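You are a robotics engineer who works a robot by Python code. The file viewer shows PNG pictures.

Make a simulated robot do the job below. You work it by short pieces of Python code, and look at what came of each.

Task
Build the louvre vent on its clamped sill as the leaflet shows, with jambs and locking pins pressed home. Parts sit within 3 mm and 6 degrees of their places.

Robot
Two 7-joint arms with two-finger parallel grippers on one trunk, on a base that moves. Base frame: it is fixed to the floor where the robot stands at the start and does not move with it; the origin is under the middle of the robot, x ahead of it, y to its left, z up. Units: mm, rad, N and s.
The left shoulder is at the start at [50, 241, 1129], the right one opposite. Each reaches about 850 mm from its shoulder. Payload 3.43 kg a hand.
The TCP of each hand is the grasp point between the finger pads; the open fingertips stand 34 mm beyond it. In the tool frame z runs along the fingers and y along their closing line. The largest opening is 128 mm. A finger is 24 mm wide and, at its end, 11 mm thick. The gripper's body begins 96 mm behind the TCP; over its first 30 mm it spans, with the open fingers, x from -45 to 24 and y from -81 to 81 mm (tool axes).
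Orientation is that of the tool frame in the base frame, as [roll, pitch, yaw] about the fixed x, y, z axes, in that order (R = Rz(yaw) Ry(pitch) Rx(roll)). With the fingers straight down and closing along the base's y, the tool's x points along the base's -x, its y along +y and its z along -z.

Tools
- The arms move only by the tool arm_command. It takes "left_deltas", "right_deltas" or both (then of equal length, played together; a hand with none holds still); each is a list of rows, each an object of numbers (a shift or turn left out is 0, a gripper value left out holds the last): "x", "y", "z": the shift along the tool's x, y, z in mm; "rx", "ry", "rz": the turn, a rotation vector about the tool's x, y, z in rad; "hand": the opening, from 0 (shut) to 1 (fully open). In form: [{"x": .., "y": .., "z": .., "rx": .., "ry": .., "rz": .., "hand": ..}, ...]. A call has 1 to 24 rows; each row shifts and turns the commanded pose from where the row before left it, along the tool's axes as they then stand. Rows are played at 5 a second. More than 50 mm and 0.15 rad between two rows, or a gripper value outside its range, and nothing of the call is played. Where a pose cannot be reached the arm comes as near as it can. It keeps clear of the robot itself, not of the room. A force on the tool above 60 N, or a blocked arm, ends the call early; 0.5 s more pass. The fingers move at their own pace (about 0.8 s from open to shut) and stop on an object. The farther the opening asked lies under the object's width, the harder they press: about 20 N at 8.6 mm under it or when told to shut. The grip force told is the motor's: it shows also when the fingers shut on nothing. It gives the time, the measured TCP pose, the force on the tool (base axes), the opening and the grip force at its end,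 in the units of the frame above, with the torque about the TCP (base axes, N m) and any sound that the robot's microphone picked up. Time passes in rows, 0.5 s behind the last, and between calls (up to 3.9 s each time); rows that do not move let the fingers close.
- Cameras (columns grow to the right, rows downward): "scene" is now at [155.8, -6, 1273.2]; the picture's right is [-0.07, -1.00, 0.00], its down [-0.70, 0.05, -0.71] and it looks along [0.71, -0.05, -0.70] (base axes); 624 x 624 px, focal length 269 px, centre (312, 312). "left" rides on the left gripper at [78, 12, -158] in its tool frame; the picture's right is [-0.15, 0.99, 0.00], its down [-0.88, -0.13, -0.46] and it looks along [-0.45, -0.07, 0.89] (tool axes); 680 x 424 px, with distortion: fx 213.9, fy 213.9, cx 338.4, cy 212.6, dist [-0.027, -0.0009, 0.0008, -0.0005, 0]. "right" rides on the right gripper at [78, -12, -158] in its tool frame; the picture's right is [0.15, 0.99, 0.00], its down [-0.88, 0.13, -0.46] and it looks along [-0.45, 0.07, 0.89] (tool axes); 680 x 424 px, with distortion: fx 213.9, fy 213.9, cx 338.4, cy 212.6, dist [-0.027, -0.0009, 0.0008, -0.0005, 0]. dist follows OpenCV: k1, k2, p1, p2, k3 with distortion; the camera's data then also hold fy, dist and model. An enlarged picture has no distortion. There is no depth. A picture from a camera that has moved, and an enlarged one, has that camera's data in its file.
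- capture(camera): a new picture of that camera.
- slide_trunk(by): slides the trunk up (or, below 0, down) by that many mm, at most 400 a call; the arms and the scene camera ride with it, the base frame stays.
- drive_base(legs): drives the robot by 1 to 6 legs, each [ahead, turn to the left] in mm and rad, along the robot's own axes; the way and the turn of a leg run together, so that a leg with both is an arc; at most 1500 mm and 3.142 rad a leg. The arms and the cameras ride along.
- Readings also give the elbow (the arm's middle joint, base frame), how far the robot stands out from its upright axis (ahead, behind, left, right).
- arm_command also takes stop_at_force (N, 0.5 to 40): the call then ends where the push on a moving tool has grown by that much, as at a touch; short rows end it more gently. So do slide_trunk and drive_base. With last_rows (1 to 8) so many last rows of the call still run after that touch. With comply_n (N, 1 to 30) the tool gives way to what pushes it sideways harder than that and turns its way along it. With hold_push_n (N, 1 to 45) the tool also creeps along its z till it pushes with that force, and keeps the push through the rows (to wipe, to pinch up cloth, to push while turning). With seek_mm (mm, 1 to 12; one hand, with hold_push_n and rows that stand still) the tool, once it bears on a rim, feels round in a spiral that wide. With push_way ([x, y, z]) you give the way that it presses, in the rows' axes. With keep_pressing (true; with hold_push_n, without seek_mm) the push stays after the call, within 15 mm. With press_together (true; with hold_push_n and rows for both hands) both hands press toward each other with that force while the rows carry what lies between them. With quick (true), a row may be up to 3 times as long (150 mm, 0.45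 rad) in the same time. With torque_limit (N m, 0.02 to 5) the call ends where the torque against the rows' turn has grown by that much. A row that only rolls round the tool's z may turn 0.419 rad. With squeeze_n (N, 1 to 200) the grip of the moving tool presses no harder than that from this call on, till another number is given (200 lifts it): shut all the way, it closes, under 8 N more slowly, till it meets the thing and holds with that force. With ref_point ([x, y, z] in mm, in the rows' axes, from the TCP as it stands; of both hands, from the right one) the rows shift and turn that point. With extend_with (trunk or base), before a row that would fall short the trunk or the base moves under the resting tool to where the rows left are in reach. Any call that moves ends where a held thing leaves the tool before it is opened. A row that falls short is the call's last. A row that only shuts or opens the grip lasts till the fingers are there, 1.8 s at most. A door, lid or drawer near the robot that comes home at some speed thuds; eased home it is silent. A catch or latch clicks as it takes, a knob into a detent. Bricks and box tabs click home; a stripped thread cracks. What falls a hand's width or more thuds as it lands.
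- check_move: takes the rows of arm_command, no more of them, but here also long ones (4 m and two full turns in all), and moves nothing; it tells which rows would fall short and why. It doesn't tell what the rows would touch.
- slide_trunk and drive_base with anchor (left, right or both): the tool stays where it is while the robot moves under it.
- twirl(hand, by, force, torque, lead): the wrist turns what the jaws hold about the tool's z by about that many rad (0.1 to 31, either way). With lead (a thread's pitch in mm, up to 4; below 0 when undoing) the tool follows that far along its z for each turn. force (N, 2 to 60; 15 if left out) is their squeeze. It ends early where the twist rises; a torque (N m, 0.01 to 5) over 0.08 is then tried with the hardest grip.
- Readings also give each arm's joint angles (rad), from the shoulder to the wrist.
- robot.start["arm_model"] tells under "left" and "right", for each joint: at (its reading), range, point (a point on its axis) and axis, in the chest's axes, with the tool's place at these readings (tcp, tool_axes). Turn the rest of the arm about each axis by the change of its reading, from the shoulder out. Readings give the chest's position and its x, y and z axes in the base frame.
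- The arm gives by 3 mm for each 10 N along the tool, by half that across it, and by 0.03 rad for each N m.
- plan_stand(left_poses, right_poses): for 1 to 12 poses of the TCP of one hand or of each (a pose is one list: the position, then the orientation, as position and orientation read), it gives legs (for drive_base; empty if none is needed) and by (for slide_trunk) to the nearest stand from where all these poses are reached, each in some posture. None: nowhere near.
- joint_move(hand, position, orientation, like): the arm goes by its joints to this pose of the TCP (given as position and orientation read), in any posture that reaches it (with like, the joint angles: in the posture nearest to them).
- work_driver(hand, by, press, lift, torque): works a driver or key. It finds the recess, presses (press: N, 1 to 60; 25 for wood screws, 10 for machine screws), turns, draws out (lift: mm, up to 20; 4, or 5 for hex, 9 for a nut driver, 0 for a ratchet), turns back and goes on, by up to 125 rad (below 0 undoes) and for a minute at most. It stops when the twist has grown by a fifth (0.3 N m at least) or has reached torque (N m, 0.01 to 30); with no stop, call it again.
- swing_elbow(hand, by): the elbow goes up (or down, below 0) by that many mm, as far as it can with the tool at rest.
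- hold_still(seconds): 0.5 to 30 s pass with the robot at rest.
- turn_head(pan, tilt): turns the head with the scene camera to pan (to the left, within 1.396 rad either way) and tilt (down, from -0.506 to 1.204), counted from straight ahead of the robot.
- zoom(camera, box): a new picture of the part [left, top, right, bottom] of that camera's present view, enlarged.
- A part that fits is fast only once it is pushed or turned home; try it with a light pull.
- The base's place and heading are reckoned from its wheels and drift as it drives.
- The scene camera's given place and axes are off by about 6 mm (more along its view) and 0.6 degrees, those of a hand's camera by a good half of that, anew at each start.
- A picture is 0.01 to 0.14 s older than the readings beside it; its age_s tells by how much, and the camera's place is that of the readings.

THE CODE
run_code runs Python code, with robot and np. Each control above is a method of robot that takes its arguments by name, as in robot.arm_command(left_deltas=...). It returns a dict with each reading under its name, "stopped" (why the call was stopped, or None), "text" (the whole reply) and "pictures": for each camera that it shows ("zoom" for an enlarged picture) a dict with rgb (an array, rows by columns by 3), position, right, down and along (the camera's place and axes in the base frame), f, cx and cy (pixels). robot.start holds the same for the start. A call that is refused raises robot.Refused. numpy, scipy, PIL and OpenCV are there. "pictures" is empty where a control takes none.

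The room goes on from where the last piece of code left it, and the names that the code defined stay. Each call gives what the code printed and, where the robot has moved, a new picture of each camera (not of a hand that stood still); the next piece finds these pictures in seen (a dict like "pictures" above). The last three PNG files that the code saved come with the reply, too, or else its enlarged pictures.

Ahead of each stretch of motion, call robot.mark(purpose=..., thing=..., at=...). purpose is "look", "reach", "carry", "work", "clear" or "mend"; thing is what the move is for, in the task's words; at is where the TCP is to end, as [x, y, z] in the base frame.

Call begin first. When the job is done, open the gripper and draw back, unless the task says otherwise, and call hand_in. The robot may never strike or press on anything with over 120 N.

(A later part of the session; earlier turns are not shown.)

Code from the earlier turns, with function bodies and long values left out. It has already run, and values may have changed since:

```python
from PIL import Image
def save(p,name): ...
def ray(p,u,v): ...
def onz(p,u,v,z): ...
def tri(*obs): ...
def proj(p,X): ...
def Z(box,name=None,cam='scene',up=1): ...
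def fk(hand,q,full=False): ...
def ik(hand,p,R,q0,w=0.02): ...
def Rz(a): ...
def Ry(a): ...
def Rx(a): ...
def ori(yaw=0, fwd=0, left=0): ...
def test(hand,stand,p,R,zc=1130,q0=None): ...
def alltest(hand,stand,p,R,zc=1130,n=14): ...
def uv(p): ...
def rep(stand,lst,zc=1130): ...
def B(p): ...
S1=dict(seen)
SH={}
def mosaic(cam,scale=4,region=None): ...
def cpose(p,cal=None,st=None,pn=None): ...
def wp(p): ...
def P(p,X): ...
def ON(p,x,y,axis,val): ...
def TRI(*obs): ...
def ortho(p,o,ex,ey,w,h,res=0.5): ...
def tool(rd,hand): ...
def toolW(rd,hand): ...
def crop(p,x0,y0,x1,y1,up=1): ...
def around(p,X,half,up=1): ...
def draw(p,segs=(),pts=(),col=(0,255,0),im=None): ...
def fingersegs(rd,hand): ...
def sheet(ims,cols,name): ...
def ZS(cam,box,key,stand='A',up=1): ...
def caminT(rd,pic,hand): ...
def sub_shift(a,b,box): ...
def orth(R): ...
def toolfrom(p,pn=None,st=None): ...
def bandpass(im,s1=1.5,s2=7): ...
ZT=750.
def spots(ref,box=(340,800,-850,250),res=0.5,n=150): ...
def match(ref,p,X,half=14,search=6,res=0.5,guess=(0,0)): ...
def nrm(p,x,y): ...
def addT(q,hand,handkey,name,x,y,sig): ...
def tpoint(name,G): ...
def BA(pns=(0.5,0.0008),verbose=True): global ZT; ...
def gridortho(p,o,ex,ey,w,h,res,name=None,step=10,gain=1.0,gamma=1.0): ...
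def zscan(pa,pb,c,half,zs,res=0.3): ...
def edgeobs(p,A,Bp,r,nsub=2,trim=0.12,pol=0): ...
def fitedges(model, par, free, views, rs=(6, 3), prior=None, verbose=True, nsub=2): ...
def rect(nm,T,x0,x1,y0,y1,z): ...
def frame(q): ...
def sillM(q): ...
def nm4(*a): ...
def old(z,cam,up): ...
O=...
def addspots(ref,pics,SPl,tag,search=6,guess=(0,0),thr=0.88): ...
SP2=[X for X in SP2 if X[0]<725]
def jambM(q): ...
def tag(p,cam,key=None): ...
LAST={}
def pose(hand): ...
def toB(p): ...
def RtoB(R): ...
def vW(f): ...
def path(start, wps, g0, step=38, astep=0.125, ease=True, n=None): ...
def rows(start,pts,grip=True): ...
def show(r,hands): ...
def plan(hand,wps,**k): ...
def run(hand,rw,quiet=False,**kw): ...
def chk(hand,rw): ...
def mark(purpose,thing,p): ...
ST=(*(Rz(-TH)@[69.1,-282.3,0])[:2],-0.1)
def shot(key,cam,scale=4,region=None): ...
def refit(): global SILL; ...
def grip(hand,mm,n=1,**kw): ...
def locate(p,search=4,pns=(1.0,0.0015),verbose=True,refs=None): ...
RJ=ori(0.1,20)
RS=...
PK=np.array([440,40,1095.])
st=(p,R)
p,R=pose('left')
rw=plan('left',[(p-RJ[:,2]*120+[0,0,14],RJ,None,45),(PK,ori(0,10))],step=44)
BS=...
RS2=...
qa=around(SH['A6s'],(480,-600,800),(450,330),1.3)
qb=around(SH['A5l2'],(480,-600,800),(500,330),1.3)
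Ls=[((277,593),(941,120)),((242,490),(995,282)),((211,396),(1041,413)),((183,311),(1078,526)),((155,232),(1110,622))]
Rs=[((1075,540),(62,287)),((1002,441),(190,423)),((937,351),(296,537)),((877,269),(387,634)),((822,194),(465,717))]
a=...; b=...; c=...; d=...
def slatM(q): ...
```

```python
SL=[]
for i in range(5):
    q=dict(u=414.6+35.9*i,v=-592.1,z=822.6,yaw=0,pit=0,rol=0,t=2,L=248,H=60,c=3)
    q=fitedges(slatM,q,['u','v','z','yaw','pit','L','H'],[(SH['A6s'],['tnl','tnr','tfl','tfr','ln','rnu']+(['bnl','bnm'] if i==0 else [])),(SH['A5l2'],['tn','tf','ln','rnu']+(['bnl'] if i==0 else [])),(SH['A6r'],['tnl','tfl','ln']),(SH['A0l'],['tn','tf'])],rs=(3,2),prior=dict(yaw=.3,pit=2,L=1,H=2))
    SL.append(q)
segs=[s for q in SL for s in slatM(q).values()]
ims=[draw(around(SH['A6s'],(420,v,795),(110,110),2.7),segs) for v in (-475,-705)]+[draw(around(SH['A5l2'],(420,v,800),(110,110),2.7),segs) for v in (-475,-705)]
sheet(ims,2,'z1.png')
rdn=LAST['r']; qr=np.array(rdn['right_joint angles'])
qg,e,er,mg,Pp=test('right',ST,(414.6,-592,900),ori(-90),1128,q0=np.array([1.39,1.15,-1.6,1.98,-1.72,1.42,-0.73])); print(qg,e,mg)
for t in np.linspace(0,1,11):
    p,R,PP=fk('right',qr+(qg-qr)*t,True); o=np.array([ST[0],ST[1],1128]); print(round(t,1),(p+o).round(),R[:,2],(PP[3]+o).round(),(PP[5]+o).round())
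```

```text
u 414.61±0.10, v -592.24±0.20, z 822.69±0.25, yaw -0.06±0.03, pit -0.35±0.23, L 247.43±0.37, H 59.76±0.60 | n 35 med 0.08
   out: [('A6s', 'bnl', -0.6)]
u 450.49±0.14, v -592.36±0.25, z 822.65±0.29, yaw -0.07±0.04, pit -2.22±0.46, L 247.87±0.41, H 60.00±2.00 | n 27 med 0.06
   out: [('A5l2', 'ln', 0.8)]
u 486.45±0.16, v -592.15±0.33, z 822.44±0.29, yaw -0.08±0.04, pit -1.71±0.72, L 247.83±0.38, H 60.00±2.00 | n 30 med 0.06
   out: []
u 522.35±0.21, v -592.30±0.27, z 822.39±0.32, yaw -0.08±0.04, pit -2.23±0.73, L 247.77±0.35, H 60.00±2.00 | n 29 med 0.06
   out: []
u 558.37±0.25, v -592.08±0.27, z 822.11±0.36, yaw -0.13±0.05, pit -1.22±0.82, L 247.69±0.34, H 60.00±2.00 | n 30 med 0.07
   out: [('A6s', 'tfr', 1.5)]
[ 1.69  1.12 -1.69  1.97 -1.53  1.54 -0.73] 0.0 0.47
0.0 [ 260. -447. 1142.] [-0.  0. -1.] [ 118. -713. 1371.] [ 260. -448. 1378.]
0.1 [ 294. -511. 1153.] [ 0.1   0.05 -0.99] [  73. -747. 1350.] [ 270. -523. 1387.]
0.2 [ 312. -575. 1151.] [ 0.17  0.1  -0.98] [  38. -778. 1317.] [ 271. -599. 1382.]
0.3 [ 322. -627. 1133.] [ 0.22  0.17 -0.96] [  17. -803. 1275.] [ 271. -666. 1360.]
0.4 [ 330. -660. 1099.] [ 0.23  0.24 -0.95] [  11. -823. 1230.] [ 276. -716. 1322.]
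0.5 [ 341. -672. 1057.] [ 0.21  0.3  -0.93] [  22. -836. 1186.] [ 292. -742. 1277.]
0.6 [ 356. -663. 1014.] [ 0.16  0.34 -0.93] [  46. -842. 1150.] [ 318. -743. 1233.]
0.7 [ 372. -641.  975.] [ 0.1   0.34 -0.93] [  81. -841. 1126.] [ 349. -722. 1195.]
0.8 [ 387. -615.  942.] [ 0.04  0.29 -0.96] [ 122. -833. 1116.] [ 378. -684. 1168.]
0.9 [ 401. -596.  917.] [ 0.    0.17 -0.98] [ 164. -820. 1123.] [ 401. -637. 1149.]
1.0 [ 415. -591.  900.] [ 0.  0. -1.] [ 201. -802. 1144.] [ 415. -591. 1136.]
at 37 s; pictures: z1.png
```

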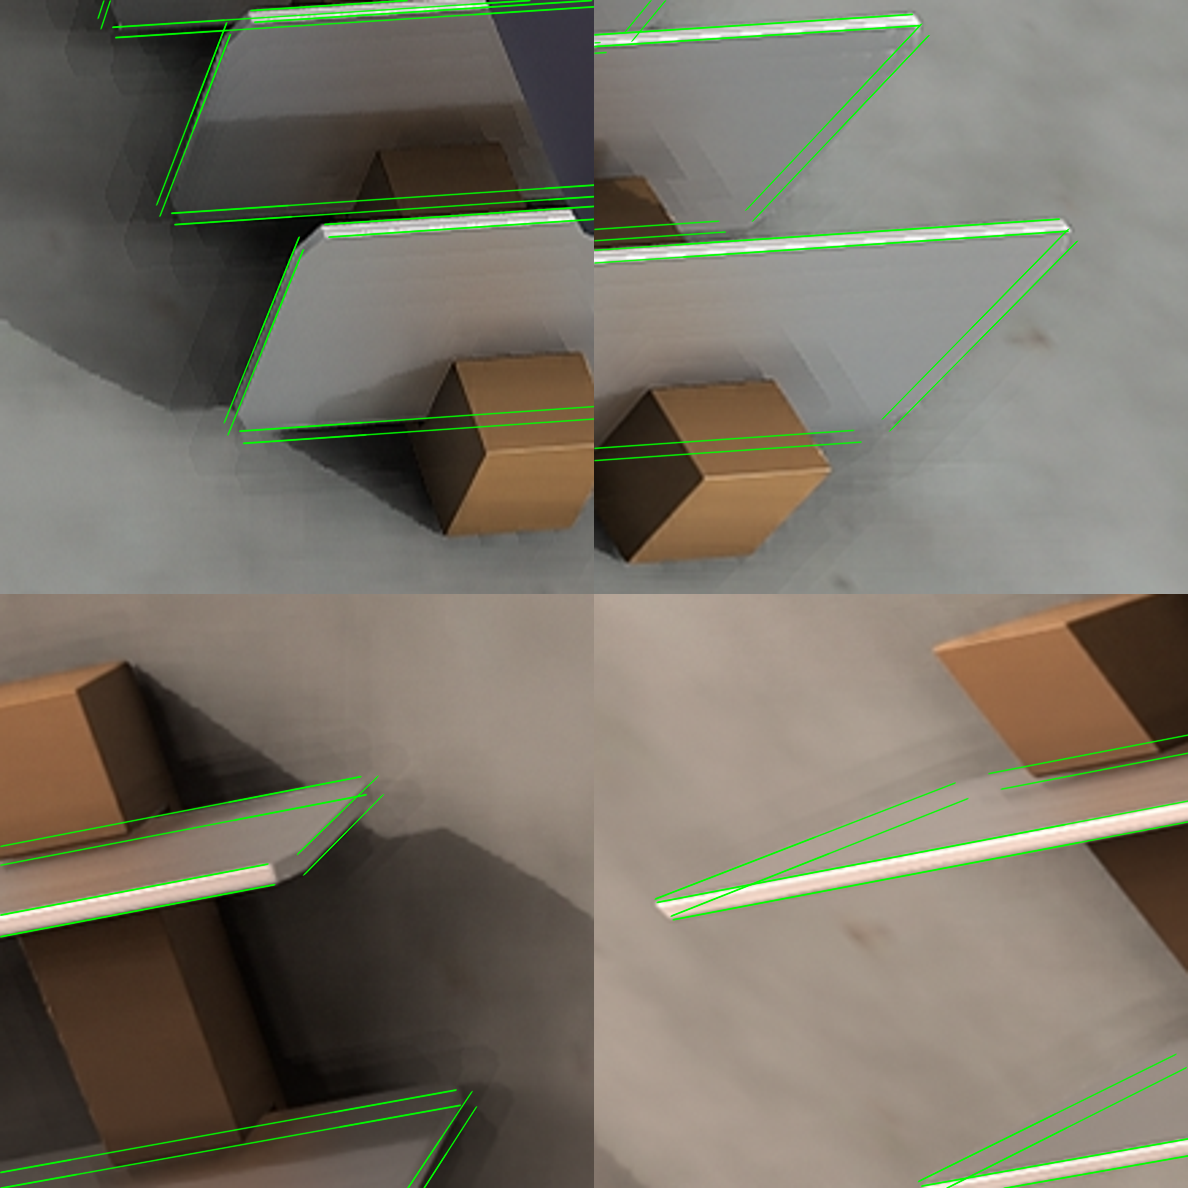

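```python
qa=around(SH['A6s'],(612,-540,880),(300,290),1.7); qb=around(SH['A5l2'],(612,-590,900),(450,300),1.3)
Image.fromarray(qa['rgb']).save('z1.png'); Image.fromarray(qb['rgb']).save('z2.png')
# gripper outline of the left hand as the scene camera saw it at the start of this stand
b=tag(S1['scene'],'scene','A0s'); qc=crop(b,0,0,312,200,3.5); Image.fromarray(qc['rgb']).save('z3.png')
```

```text
at 37 s; pictures: z1.png, z2.png, z3.png
```

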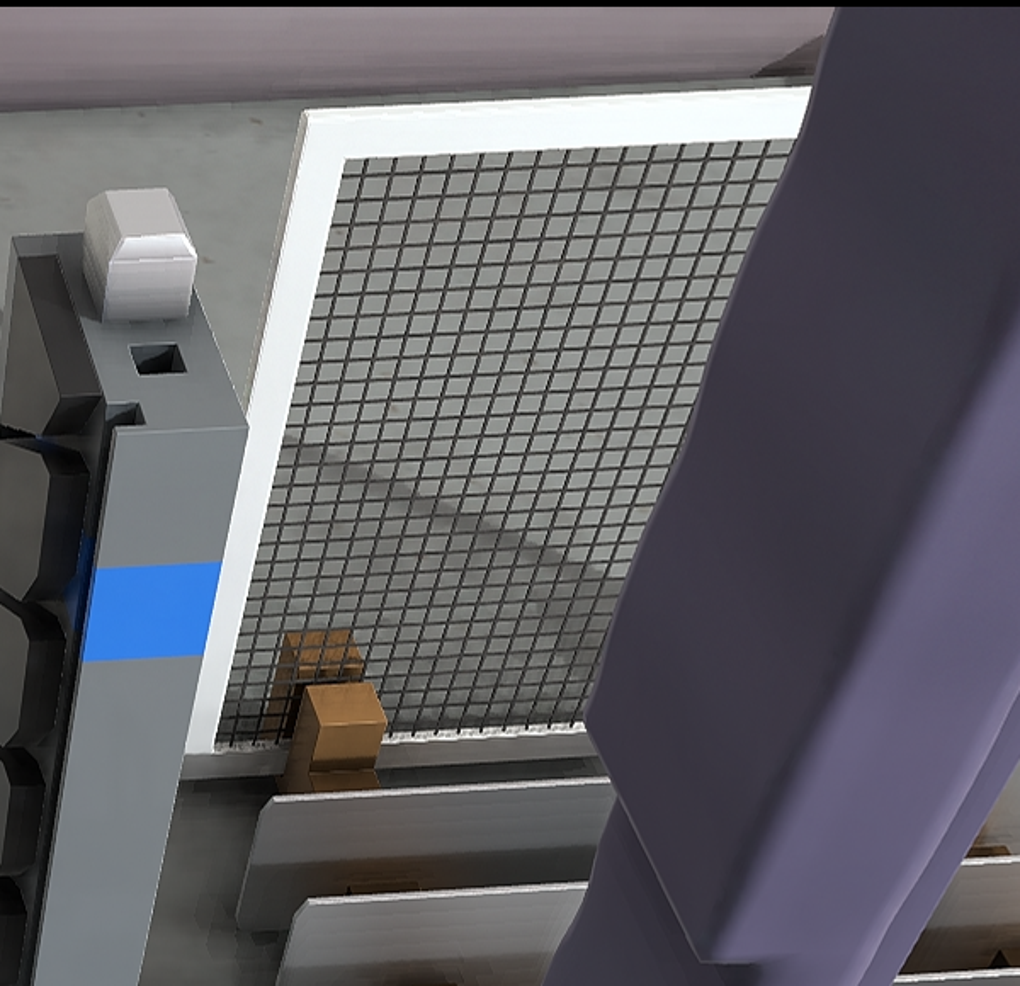

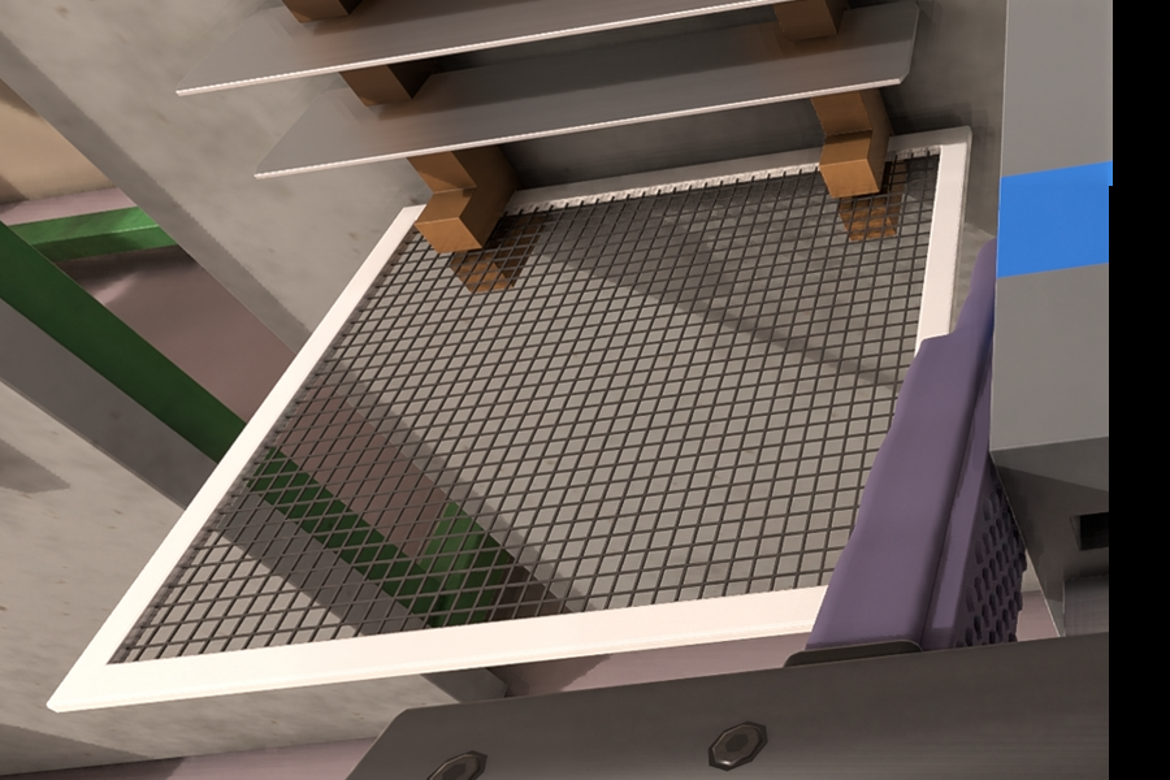

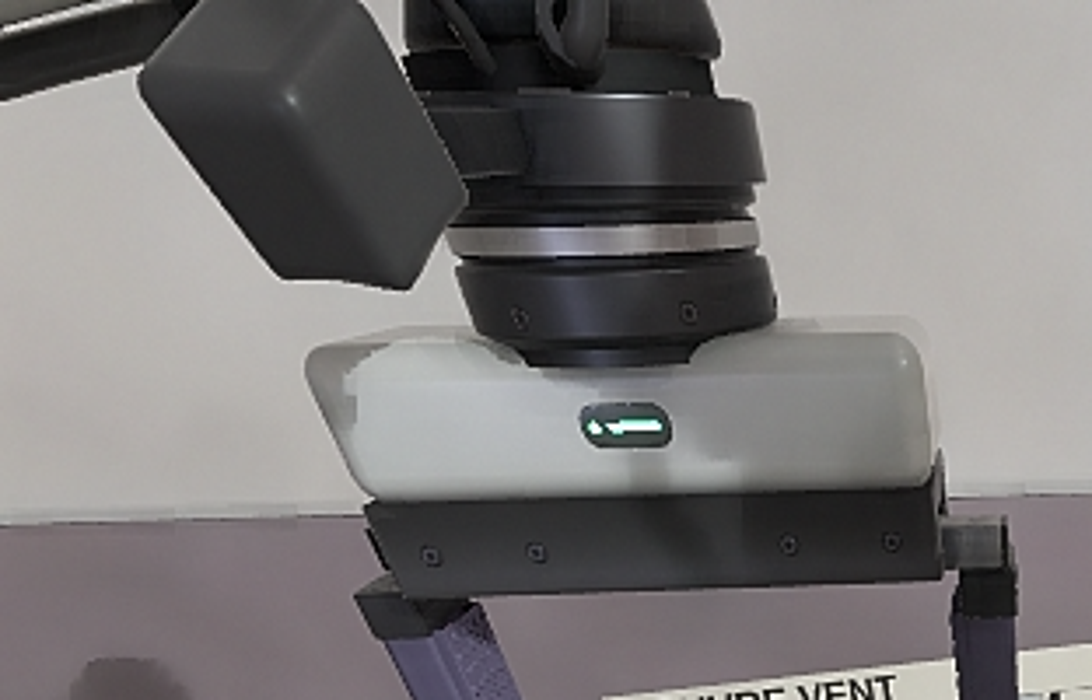

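```python
to,tR=toolfrom(SH['A0l'])
def onT(p,x,y,to,tR,ax,val):
    o,d=ray(wp(p),x,y); o=tR.T@(o-to); d=tR.T@d; return o+d*(val-o[ax])/d[ax]
for xy in [(400,598),(940,578),(365,505),(938,490),(305,360),(920,345),(360,490)]: print(xy,onT(qc,*xy,to,tR,0,23.6))
print('ring',onT(qc,456,268,to,tR,0,0),onT(qc,772,258,to,tR,0,0))
print([ON(qb,*xy,2,ZT) for xy in [(968,127),(404,206)]], ON(qa,185,780,2,ZT))
for u in (606,610,614): print(u,ON(qa,308,113,0,u),ON(qb,48,704,0,u),ON(qa,345,159,0,u),ON(qb,108,664,0,u))
def scrM(q):
    T=frame(q); t,L,H,b=q['t']/2,q['L']/2,q['H'],q['b']; M={}
    for a,x in (('n',-t),('f',t)):
        M['t'+a]=(T(x,-L,0),T(x,L,0)); M['t'+a+'l']=(T(x,L-100,0),T(x,L,0)); M['t'+a+'r']=(T(x,-L,0),T(x,-L+150,0))
        M['b'+a]=(T(x,-L,-H),T(x,L,-H)); M['b'+a+'m']=(T(x,-70,-H),T(x,70,-H))
        for s,y in (('l',L),('r',-L)):
            M[s+a]=(T(x,y,0),T(x,y,-H)); M[s+a+'u']=(T(x,y,0),T(x,y,-H*.4)); M[s+a+'w']=(T(x,y,-H*.6),T(x,y,-H)); M[s+a+'m']=(T(x,y,-H*.3),T(x,y,-H*.7))
    return M
```

```text
(400, 598) [ 23.6   64.32 -96.56]
(940, 578) [ 23.6  -63.73 -96.85]
(365, 505) [  23.6    62.19 -115.73]
(938, 490) [  23.6   -65.55 -115.23]
(305, 360) [  23.6    60.39 -141.48]
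(920, 345) [  23.6   -65.07 -141.5 ]
(360, 490) [  23.6    61.73 -118.6 ]
ring [   0.     33.81 -154.11] [   0.    -33.45 -154.69]
[array([ 622.29, -465.39,  761.04]), array([ 620.54, -726.45,  761.04])] [ 622.45 -470.21  761.04]
606 [ 606.   -460.88 1003.43] [ 606.   -712.38 1001.1 ] [ 606.   -471.89  990.75] [ 606.   -701.36  990.44]
610 [ 610.   -462.38 1000.99] [ 610.   -718.    998.82] [ 610.   -473.49  988.2 ] [ 610.   -706.78  987.97]
614 [ 614.   -463.88  998.56] [ 614.   -723.62  996.53] [ 614.   -475.08  985.65] [ 614.   -712.21  985.5 ]
at 37 s; pictures: none, as the robot has not moved
```

```python
SCR=dict(u=622,v=-596,z=993.5,yaw=0,pit=0,rol=0,t=4,L=259,H=231,b=12)
segs=list(scrM(SCR).values())
qd=around(SH['A0l'],(620,-600,900),(400,300),1.3)
Image.fromarray(draw(qa,segs)).save('z1.png'); Image.fromarray(draw(qb,segs)).save('z2.png'); Image.fromarray(draw(qd,segs)).save('z3.png')
print(TRI((qb,108,664),(around(SH['A0l'],(620,-600,900),(400,300),1.3),0,0)) if 0 else '')
```

```text
at 37 s; pictures: z1.png, z2.png, z3.png
```

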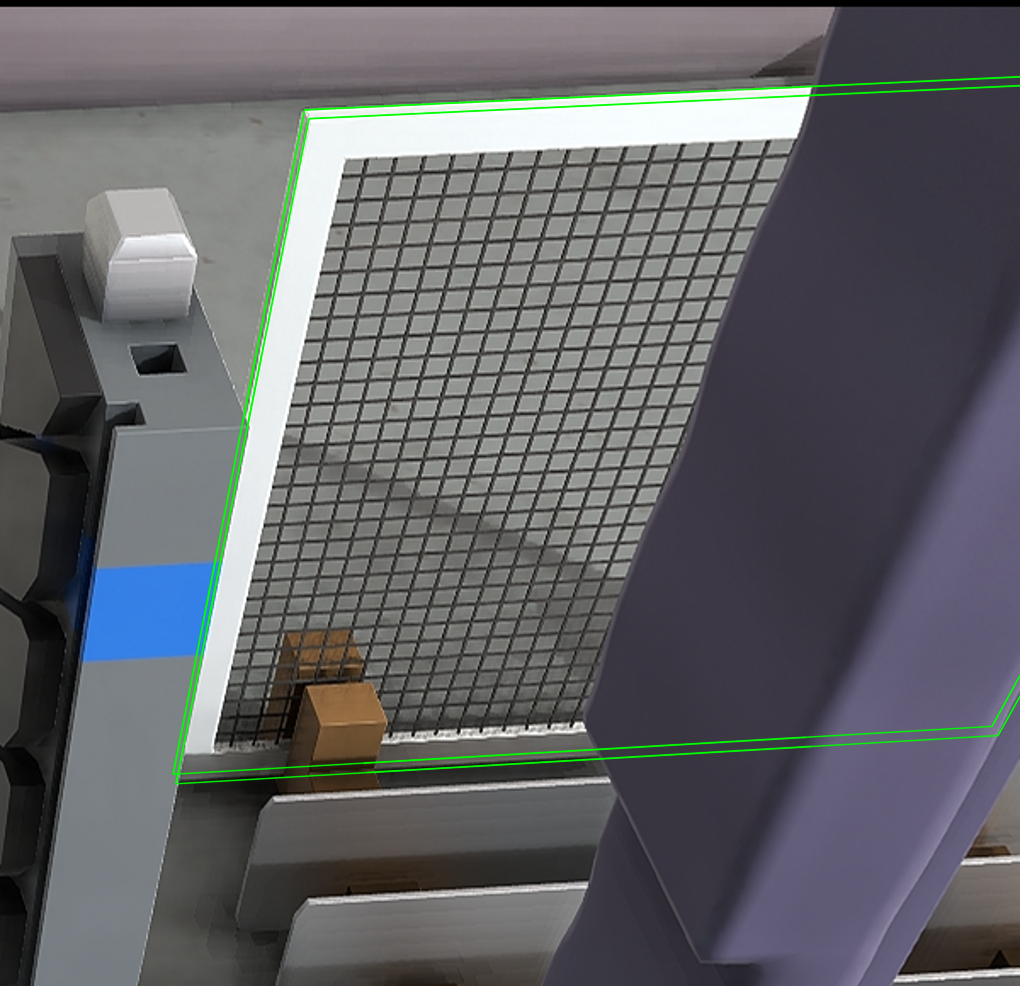

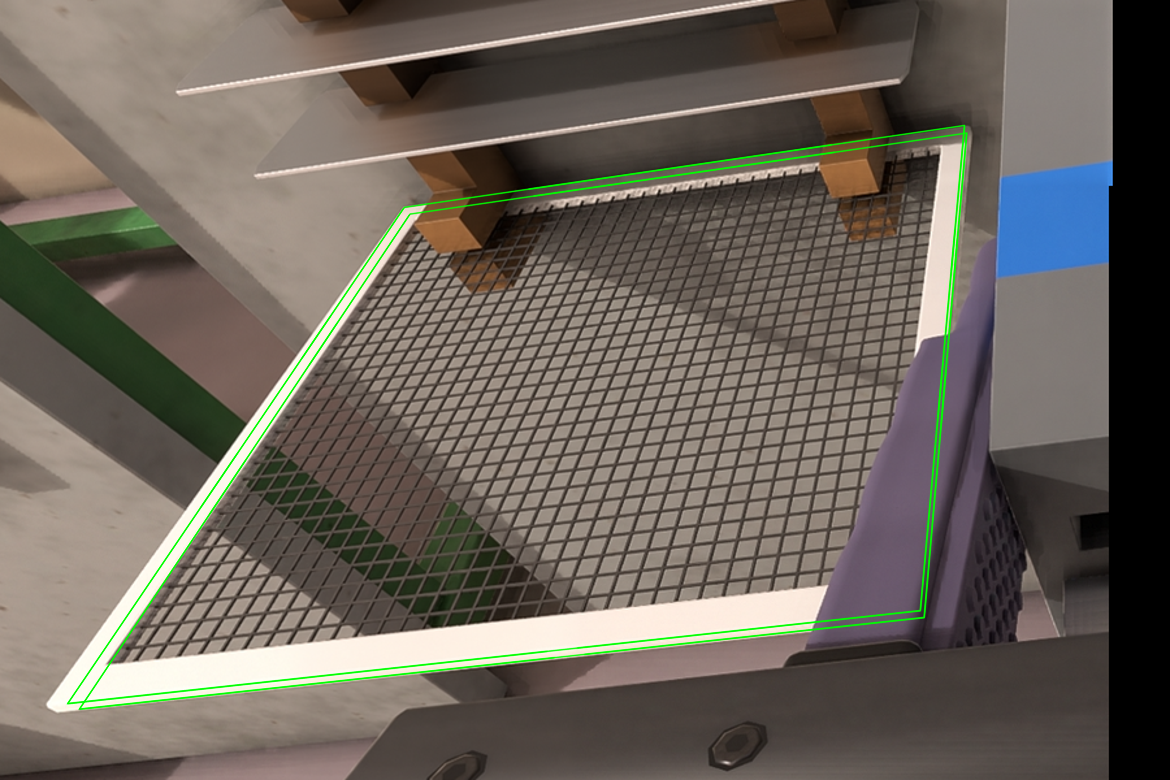

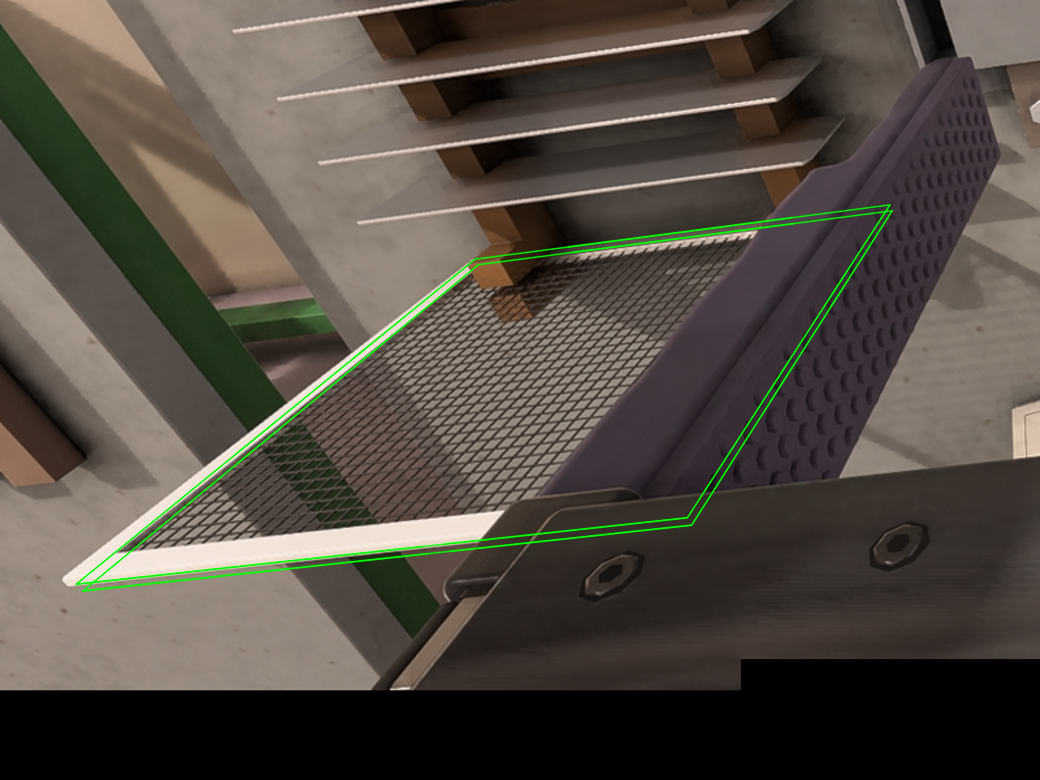

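```python
SCR.update(u=618,z=995,pit=-1.3,v=-596,L=260,H=233)
SCR=fitedges(scrM,SCR,['u','v','z','yaw','pit','L','H','t'],[(SH['A6s'],['tfl','lfu','bnm']),(SH['A5l2'],['tfr','rnu','rnw','rnm','bnm','lfw']),(SH['A0l'],['tfr','rnu','rnm']),(SH['A0s'],['tfl','lfu','lfw','lfm']),(O['s2'],['lfu','lfw']),(O['l2'],['rnu','rnm','tfr'])],rs=(5,3,2),prior=dict(yaw=1,pit=2,t=.5))
segs=list(scrM(SCR).values())
sheet([draw(around(SH['A6s'],(617,-470,990),60,4),segs),draw(around(SH['A5l2'],(617,-720,990),60,4),segs),draw(around(SH['A5l2'],(622,-470,770),60,4),segs),draw(around(SH['A0s'],(622,-470,770),60,4),segs)],2,'z1.png')
```

```text
u 616.86±0.22, v -598.67±0.28, z 999.79±0.25, yaw 0.37±0.08, pit -1.12±0.07, L 269.40±0.55, H 243.12±0.84, t -5.34±0.45 | n 37 med 0.08
   out: [('A5l2', 'tfr', 0.6)]
at 37 s; pictures: z1.png
```

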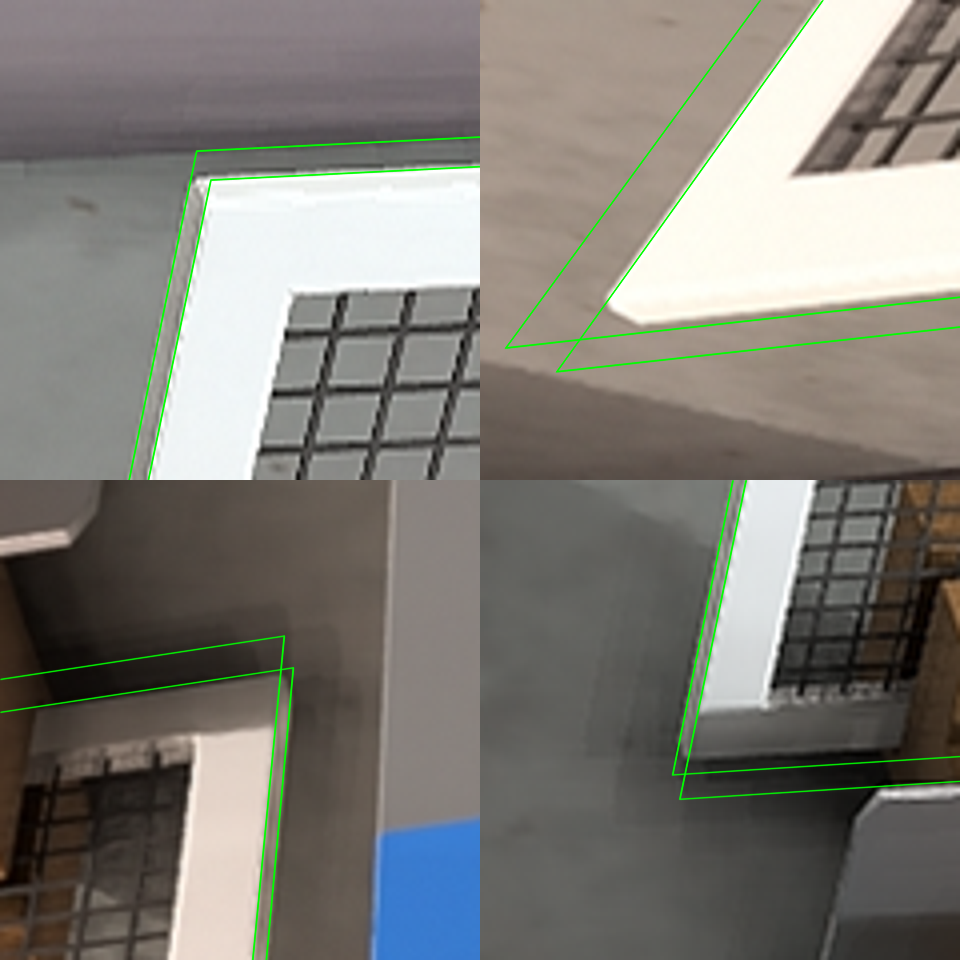

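```python
SCR.update(u=618,z=995,pit=-1.2,v=-596,L=260,H=233,t=4,yaw=0)
SCR=fitedges(scrM,SCR,['u','v','z','yaw','pit','L','H'],[(SH['A6s'],['tfl','lfu','bnm']),(SH['A5l2'],['tfr','rnu','rnw','rnm','bnm','lfw']),(SH['A0l'],['tfr','rnu','rnm']),(SH['A0s'],['tfl','lfu','lfw','lfm']),(O['s2'],['lfu','lfw']),(O['l2'],['rnu','rnm','tfr'])],rs=(5,3,2),prior=dict(yaw=1,pit=2,t=.5))
ANG=35.; DIN=np.array([np.cos(np.radians(ANG)),0,-np.sin(np.radians(ANG))]); NRM=np.array([np.sin(np.radians(ANG)),0,np.cos(np.radians(ANG))])
VC=(RS2['v']+BS['v'])/2
def slot_end(i): return np.array([533.2,VC,822.7+44*i-35.2*np.tan(np.radians(ANG))])
RI=ori(-90,90-ANG); print(RI, VC)
for i in (0,4):
    e=slot_end(i); tcp=e-DIN*(60.5+10)
    rep(ST,[('right','in',tcp,RI,[1.7,.1,-2,2,-2.4,1.4,.5]),('right','pre',tcp-DIN*75,RI,[1.7,.1,-2,2,-2.4,1.4,.5])],1128); print(tcp,tcp-DIN*75)
```

```text
u 612.46±0.22, v -592.24±0.25, z 999.51±0.21, yaw 0.43±0.08, pit -1.11±0.07, L 256.34±0.46, H 229.33±0.50 | n 41 med 0.12
   out: [('A5l2', 'tfr', 0.6)]
[[-0.    0.57  0.82]
 [ 1.    0.    0.  ]
 [-0.    0.82 -0.57]] -263.4062780311266
stand (np.float64(-1.754361571018147), np.float64(-290.6286672292982), -0.1) 1128
  in             [ 1.63 -0.03 -2.14  1.9  -2.57  1.52  0.67] 0.0 0.0 0.29 [ 359. -214.    8.  284.   28. -154.]
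  pre            [ 1.81 -0.13 -2.11  2.1  -2.38  1.63  0.84] 0.0 0.0 0.27 [ 349. -183.   62.  222.   28. -111.]
[ 475.45 -263.41  838.49] [ 414.01 -263.41  881.51]
stand (np.float64(-1.754361571018147), np.float64(-290.6286672292982), -0.1) 1128
  in             [ 2.1   0.06 -1.91  2.03 -2.12  1.46  0.5 ] 0.0 0.0 0.46 [ 321. -241.  152.  284.   28.   22.]
  pre            [ 2.29  0.03 -1.8   2.15 -1.9   1.5   0.58] 0.0 0.0 0.36 [ 286. -232.  202.  222.   28.   65.]
[ 475.45 -263.41 1014.49] [ 414.01 -263.41 1057.51]
at 37 s; pictures: none, as the robot has not moved
```

```python
RP=ori(-90); G0=np.array([SL[0]['u'],SL[0]['v'],SL[0]['z']+10])
pre=G0+[0,0,115]
qg,e,er,mg,Pp=test('right',ST,pre,RP,1128,q0=np.array([1.69,1.12,-1.69,1.97,-1.53,1.54,-0.73])); print(qg)
mark('reach','slat',G0)
r=robot.joint_move(hand='right',position=toB(pre),orientation=RtoB(RP),like=[float(x) for x in qg]); LAST['r']=r; show(r,['right'])
```

```text
[ 1.86  1.11 -1.74  1.95 -1.42  1.61 -0.74]
t 42.2 stopped: None
  right TCP [ 415.32 -592.67  948.78] ypr [-90.07   0.1    0.15] F [-0.58  0.56 -0.2 ] M [-0.01 -0.02  0.02] w 127.9 gf 0.0 q [ 1.83  1.11 -1.73  1.95 -1.43  1.6  -0.74]
  | chest position: [68.8, -281.5, 1134.0]
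at 42 s; pictures: scene, right
```

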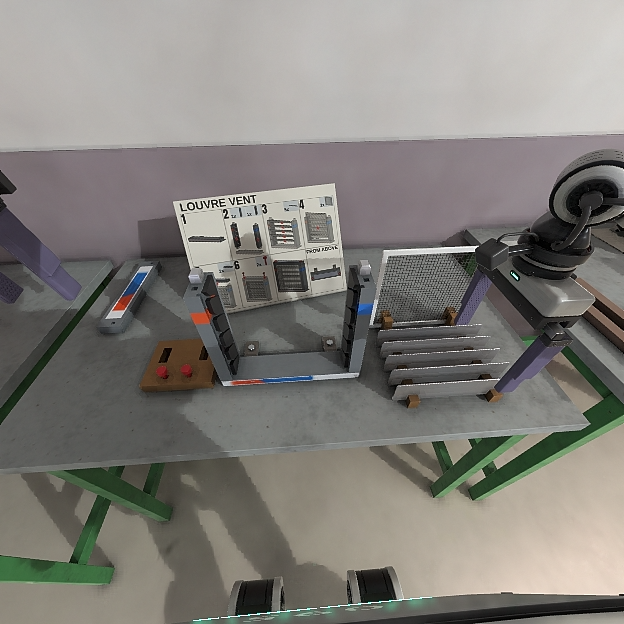

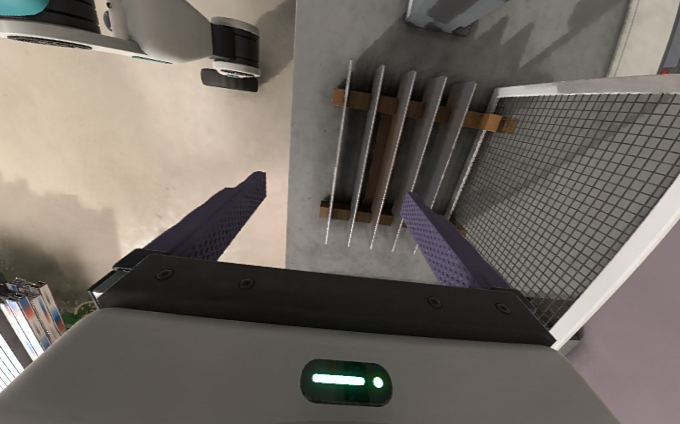

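```python
shot('A7s','scene',4,(90,230,600,470)); shot('A7r','right',3,(270,0,680,350))
locate(SH['A7s']); locate(SH['A7r'])
SP3=spots(SH['A7s'],box=(350,900,-835,-430),n=90); print(len(SP3))
print(addspots(SH['A0s'],[SH[k] for k in ('A7s','A7r','A6l','A5l2','A4l','A6s')],SP2,'b',3),addspots(SH['A7s'],[SH[k] for k in ('A7r','A5l2','A0l','A0r','A0s')],SP3,'c',3))
inf=BA(pns=(0.4,0.0006))
```

```text
A7s 107 spots, pn [-0.03  0.31  0.08] [0.02 0.33 0.07] med res 0.05
A7r 20 spots, pn [-0.86  1.32 -0.95] [ 0.41 -0.2   0.76] med res 0.10
90
302 168
scene [-4.62 -3.97 -4.63] [ 0.39 -0.48  0.38] sd [0.31 0.42 0.49] [0.02 0.03 0.03]
left [-2.93 -3.24 -5.64] [ 0.07 -0.48  0.06] sd [0.14 0.27 0.47] [0.02 0.02 0.03]
right [2.56 0.59 8.  ] [ 0.22 -0.08  0.41] sd [0.14 0.27 0.47] [0.02 0.03 0.03]
ZT 760.48 +- 0.56 {'tx': 11.61, 'tx0': 0.0, 'ty': 0.61, 'tz': 33.77, 'sx': 23.71, 'sz': -104.91, 'sa': 52.89, 'sb': 29.01, 'sy': -0.03} {'0': array([-6.55,  3.79,  0.26])}
  0l [-0.42  0.49 -0.01] [ 0.14 -0.23 -0.65] [(42, 0.18)]
  0r [ 0.24 -0.03 -0.02] [ 0.04 -0.33  0.2 ] [(47, 0.07)]
  0s [ 0.18 -0.45 -0.52] [-0.24 -0.37  0.06] [(79, 0.09)]
  A0l [ 0.48  0.09 -0.31] [-0.21  0.52  0.51] [(160, 0.1)]
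  A0r [ 0.41 -0.52 -0.32] [-0.44 -0.27 -0.21] [(147, 0.08)]
  A0s [-0.18  0.22  0.16] [ 0.03 -0.06  0.02] [(256, 0.12)]
  A1l [-0.29 -0.6  -0.56] [ 0.24  0.87 -0.07] [(86, 0.08)]
  A2l [-0.46 -0.57  0.28] [ 0.45  0.42 -1.26] [(78, 0.08)]
  A2r [ 0.17 -0.76  0.07] [-0.08  0.17 -0.76] [(104, 0.06)]
  A2s [-0.09 -0.08  0.04] [-0.07  0.19  0.12] [(83, 0.09)]
  A4l [0.17 0.53 0.4 ] [ 0.07 -0.26  0.45] [(42, 0.06)]
  A5l2 [-0.21  0.63  0.58] [-0.09 -0.26  0.71] [(31, 0.13)]
  A6l [0.36 0.22 0.69] [-0.44 -1.2   0.39] [(50, 0.09)]
  A6s [-0.07  0.11  0.11] [ 0.18 -0.01 -0.1 ] [(74, 0.07)]
  A7r [-0.36  0.57 -0.83] [ 0.53 -0.13  0.1 ] [(52, 0.14)]
  A7s [0.07 0.17 0.24] [ 0.05  0.29 -0.1 ] [(168, 0.08)]
at 42 s; pictures: 243_zoom.png, 244_zoom.png, 245_zoom.png
```

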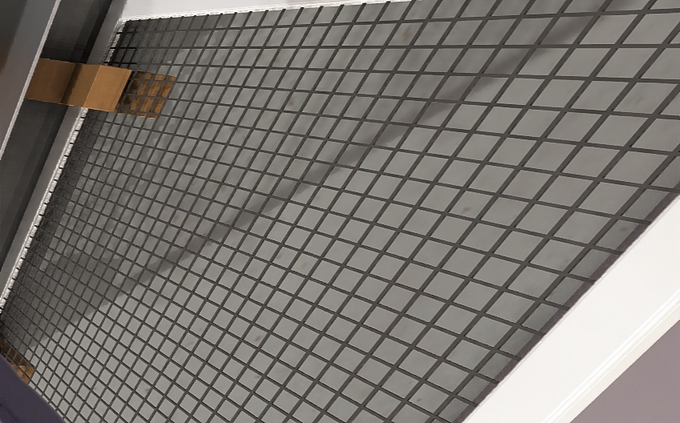

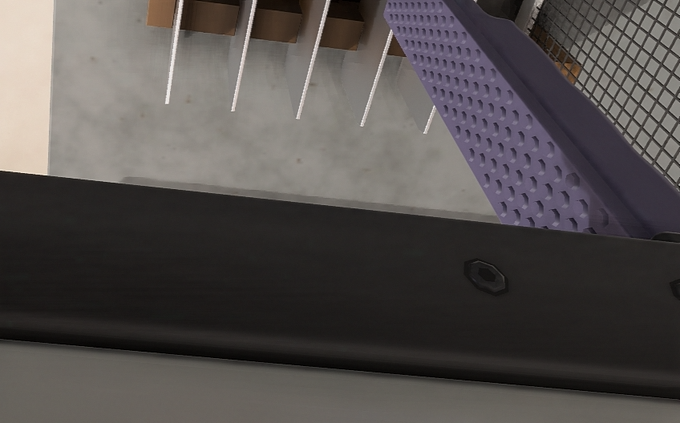

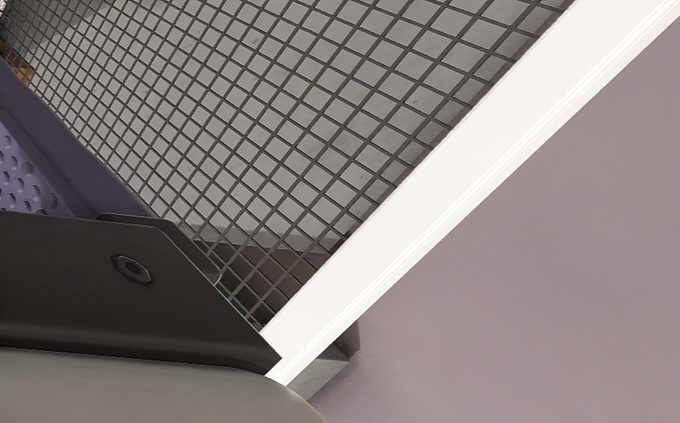

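```python
SP2[:]=[ON(SH['A0s'],*P(SH['A0s'],x)[0],2,ZT) for x in SP2]; SP3[:]=[ON(SH['A7s'],*P(SH['A7s'],x)[0],2,ZT) for x in SP3]
REF=[(SH['A0s'],SP2),(SH['A7s'],SP3)]
for k in ('A4s','A6r','A5l','A5s'): locate(SH[k])
refit()
BS=fitedges(jambM,BS,['u','v','z','yaw','pit','rol'],[(SH['A6s'],['unr','wnr','unl','wnl','c1','c2','tn']+nm4('h')),(SH['A7s'],['unr','wnr','unl','wnl','c1','c2','tn']+nm4('h')),(SH['A6l'],['unr','wnr','c1','c2','ufl'])],rs=(5,3,2),prior=dict(yaw=.1,pit=.05,rol=2,u=1,z=1))
RS2=fitedges(jambM,RS2,['u','v','z','yaw','pit','rol'],[(SH['A6s'],['unl','wnl','c1','c2']+nm4('h')),(SH['A6l'],['unl','wnl','unr','wnr','c1','c2','tn','ufl','wfl']+nm4('h')),(SH['A4l'],['unl','wnl','unr','wnr','c1','c2','tn','ufl','wfl']+nm4('h'))],rs=(5,3,2),prior=dict(yaw=.3,pit=2,rol=2))
for i in range(5):
    SL[i]=fitedges(slatM,SL[i],['u','v','z','yaw','pit','L'],[(SH['A7s'],['tn','tf','ln','rnu']+(['bnl','bnm'] if i==0 else [])),(SH['A5l2'],['tn','tf','ln','rnu']+(['bnl'] if i==0 else [])),(SH['A7r'],['tnl','tfl','tnr','tfr']+(['ln'] if i>0 else [])),(SH['A0l'],['tn','tf']),(SH['A6r'],['tnl','tfl','ln'])],rs=(3,2),prior=dict(yaw=.3,pit=2,L=1,H=2))
def scrM(q):
    T=frame(q); t,L,H,b=q['t']/2,q['L']/2,q['H'],q['b']; M={}
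    for a,x in (('n',-t),('f',t)):
        M['t'+a]=(T(x,-L,0),T(x,L,0)); M['t'+a+'l']=(T(x,L-100,0),T(x,L,0)); M['t'+a+'r']=(T(x,-L,0),T(x,-L+150,0))
        M['b'+a]=(T(x,-L,-H),T(x,L,-H)); M['b'+a+'m']=(T(x,-70,-H),T(x,70,-H))
        for s,y in (('l',L),('r',-L)):
            M[s+a]=(T(x,y,0),T(x,y,-H)); M[s+a+'u']=(T(x,y,0),T(x,y,-H*.4)); M[s+a+'w']=(T(x,y,-H*.6),T(x,y,-H)); M[s+a+'m']=(T(x,y,-H*.3),T(x,y,-H*.7))
    M['it']=(T(-t,-L+b,-b),T(-t,L-b,-b)); M['il']=(T(-t,L-b,-b),T(-t,L-b,-H+b)); M['itr']=(T(-t,-L+b,-b),T(-t,0,-b))
    return M
qa=around(SH['A7s'],(612,-596,880),(260,200),2); qb=crop(SH['A7r'],450,100,SH['A7r']['rgb'].shape[1],1050,1)
Image.fromarray(draw(qa,scrM(SCR).values())).save('z1.png'); Image.fromarray(draw(qb,scrM(SCR).values())).save('z2.png')
```

```text
A4s 80 spots, pn [-0.21  0.16  0.16] [ 0.07 -0.12 -0.13] med res 0.04
A6r 46 spots, pn [ 0.13  0.22 -0.35] [-0.38  0.05  0.48] med res 0.09
A5l 15 spots, pn [-0.29  0.64  0.01] [ 0.18 -0.15  0.81] med res 0.06
A5s 47 spots, pn [-0.07  0.17  0.43] [ 0.08  0.34 -0.31] med res 0.05
u 509.23±0.11, v -263.93±0.04, z 785.82±0.16, yaw -0.03±0.03, sn -35.00±10.00, sf 25.85±0.14, L 298.97±0.20, ml 40.61±0.13, mw 17.73±0.09, d 274.04±0.10 | n 66 med 0.11
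   out: []
u 508.63±0.13, v -401.11±0.10, z 1017.68±0.14, yaw -0.02±0.10, pit 0.08±0.04, rol 0.05±0.04 | n 52 med 0.06
   out: [('A7s', 'unl', -0.8)]
u 508.74±0.08, v -126.66±0.09, z 1017.80±0.09, yaw -0.26±0.12, pit -0.01±0.05, rol -0.02±0.05 | n 67 med 0.07
   out: []
u 414.52±0.08, v -592.83±0.53, z 824.46±0.63, yaw -0.07±0.04, pit -1.21±0.26, L 247.84±1.01 | n 38 med 0.20
   out: [('A7s', 'tn', -0.9), ('A7s', 'tn', -0.8), ('A7s', 'tf', 0.9), ('A7s', 'tf', 0.9), ('A7s', 'ln', -0.8), ('A7s', 'ln', -0.5), ('A5l2', 'ln', 0.6), ('A5l2', 'bnl', 0.7), ('A6r', 'tnl', -1.0), ('A6r', 'tnl', -1.0), ('A6r', 'tfl', 0.8), ('A6r', 'tfl', 0.8)]
u 450.67±0.09, v -592.75±0.21, z 822.06±0.25, yaw -0.11±0.04, pit -1.49±0.39, L 248.13±0.37 | n 35 med 0.06
   out: [('A5l2', 'ln', -0.5)]
u 486.59±0.12, v -592.73±0.21, z 822.02±0.29, yaw -0.11±0.04, pit -1.45±0.44, L 247.90±0.35 | n 36 med 0.07
   out: []
u 522.39±0.18, v -592.83±0.19, z 822.27±0.33, yaw -0.11±0.04, pit -1.99±0.58, L 247.73±0.32 | n 35 med 0.07
   out: [('A6r', 'tnl', -1.6)]
u 558.23±0.23, v -592.74±0.21, z 822.21±0.36, yaw -0.16±0.05, pit -1.76±0.65, L 247.61±0.35 | n 34 med 0.08
   out: [('A7r', 'tfr', 0.7)]
at 42 s; pictures: z1.png, z2.png
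```

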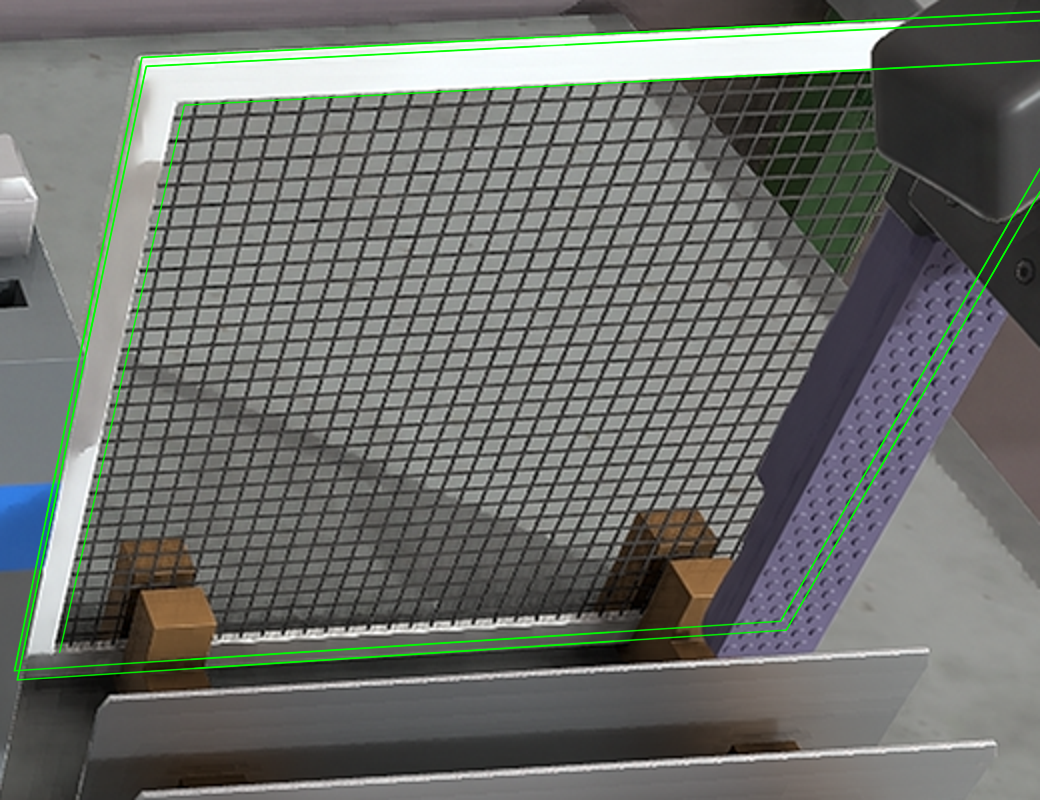

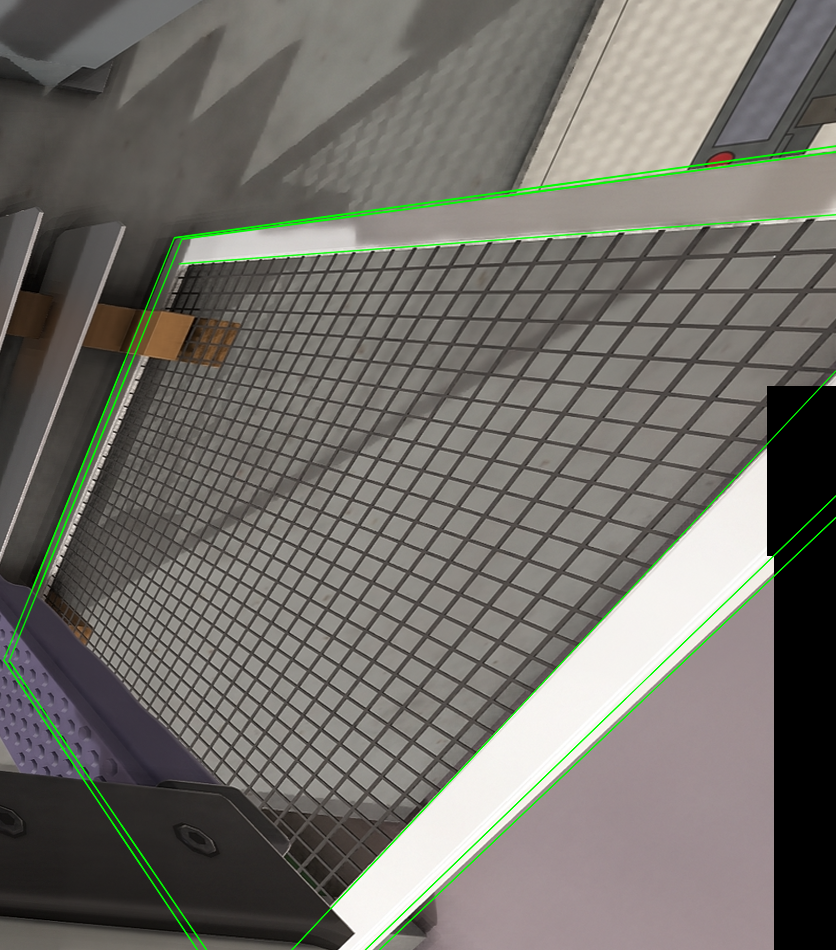

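```python
SL[0].update(u=414.65,v=-592.75,z=822.2,pit=-1.3)
VC=(RS2['v']+BS['v'])/2; print(VC)
DEP=24.; OFF=33.8-DEP
def gslat(i): return np.array([SL[i]['u']+0.1,SL[i]['v'],SL[i]['z']+OFF])
RP=ori(-90.1,1.0)
G0=gslat(0)-RP[:,2]*0+[-0.2,0,0]
rw=plan('right',[(G0+[0,0,45],RP,None,10),(G0,RP)],step=18)
rw[0]['hand']=16/128
print(len(rw)); r=run('right',rw)
print(G0)
```

```text
-263.88608169293843
9
t 44.3 stopped: None
  right TCP [ 415.18 -593.45  830.21] ypr [-90.05  -1.17  -0.17] F [0.32 0.02 0.  ] M [0.01 0.03 0.02] w 16.0 gf 0.1 q [ 1.59  1.11 -1.82  1.96 -1.67  1.34 -0.71]
  | right joints allow a turn about the tool's z of: [3.665, -2.269]
  | chest position: [68.7, -281.5, 1134.0]
[ 414.55 -592.75  832.  ]
at 44 s; pictures: scene, right
```

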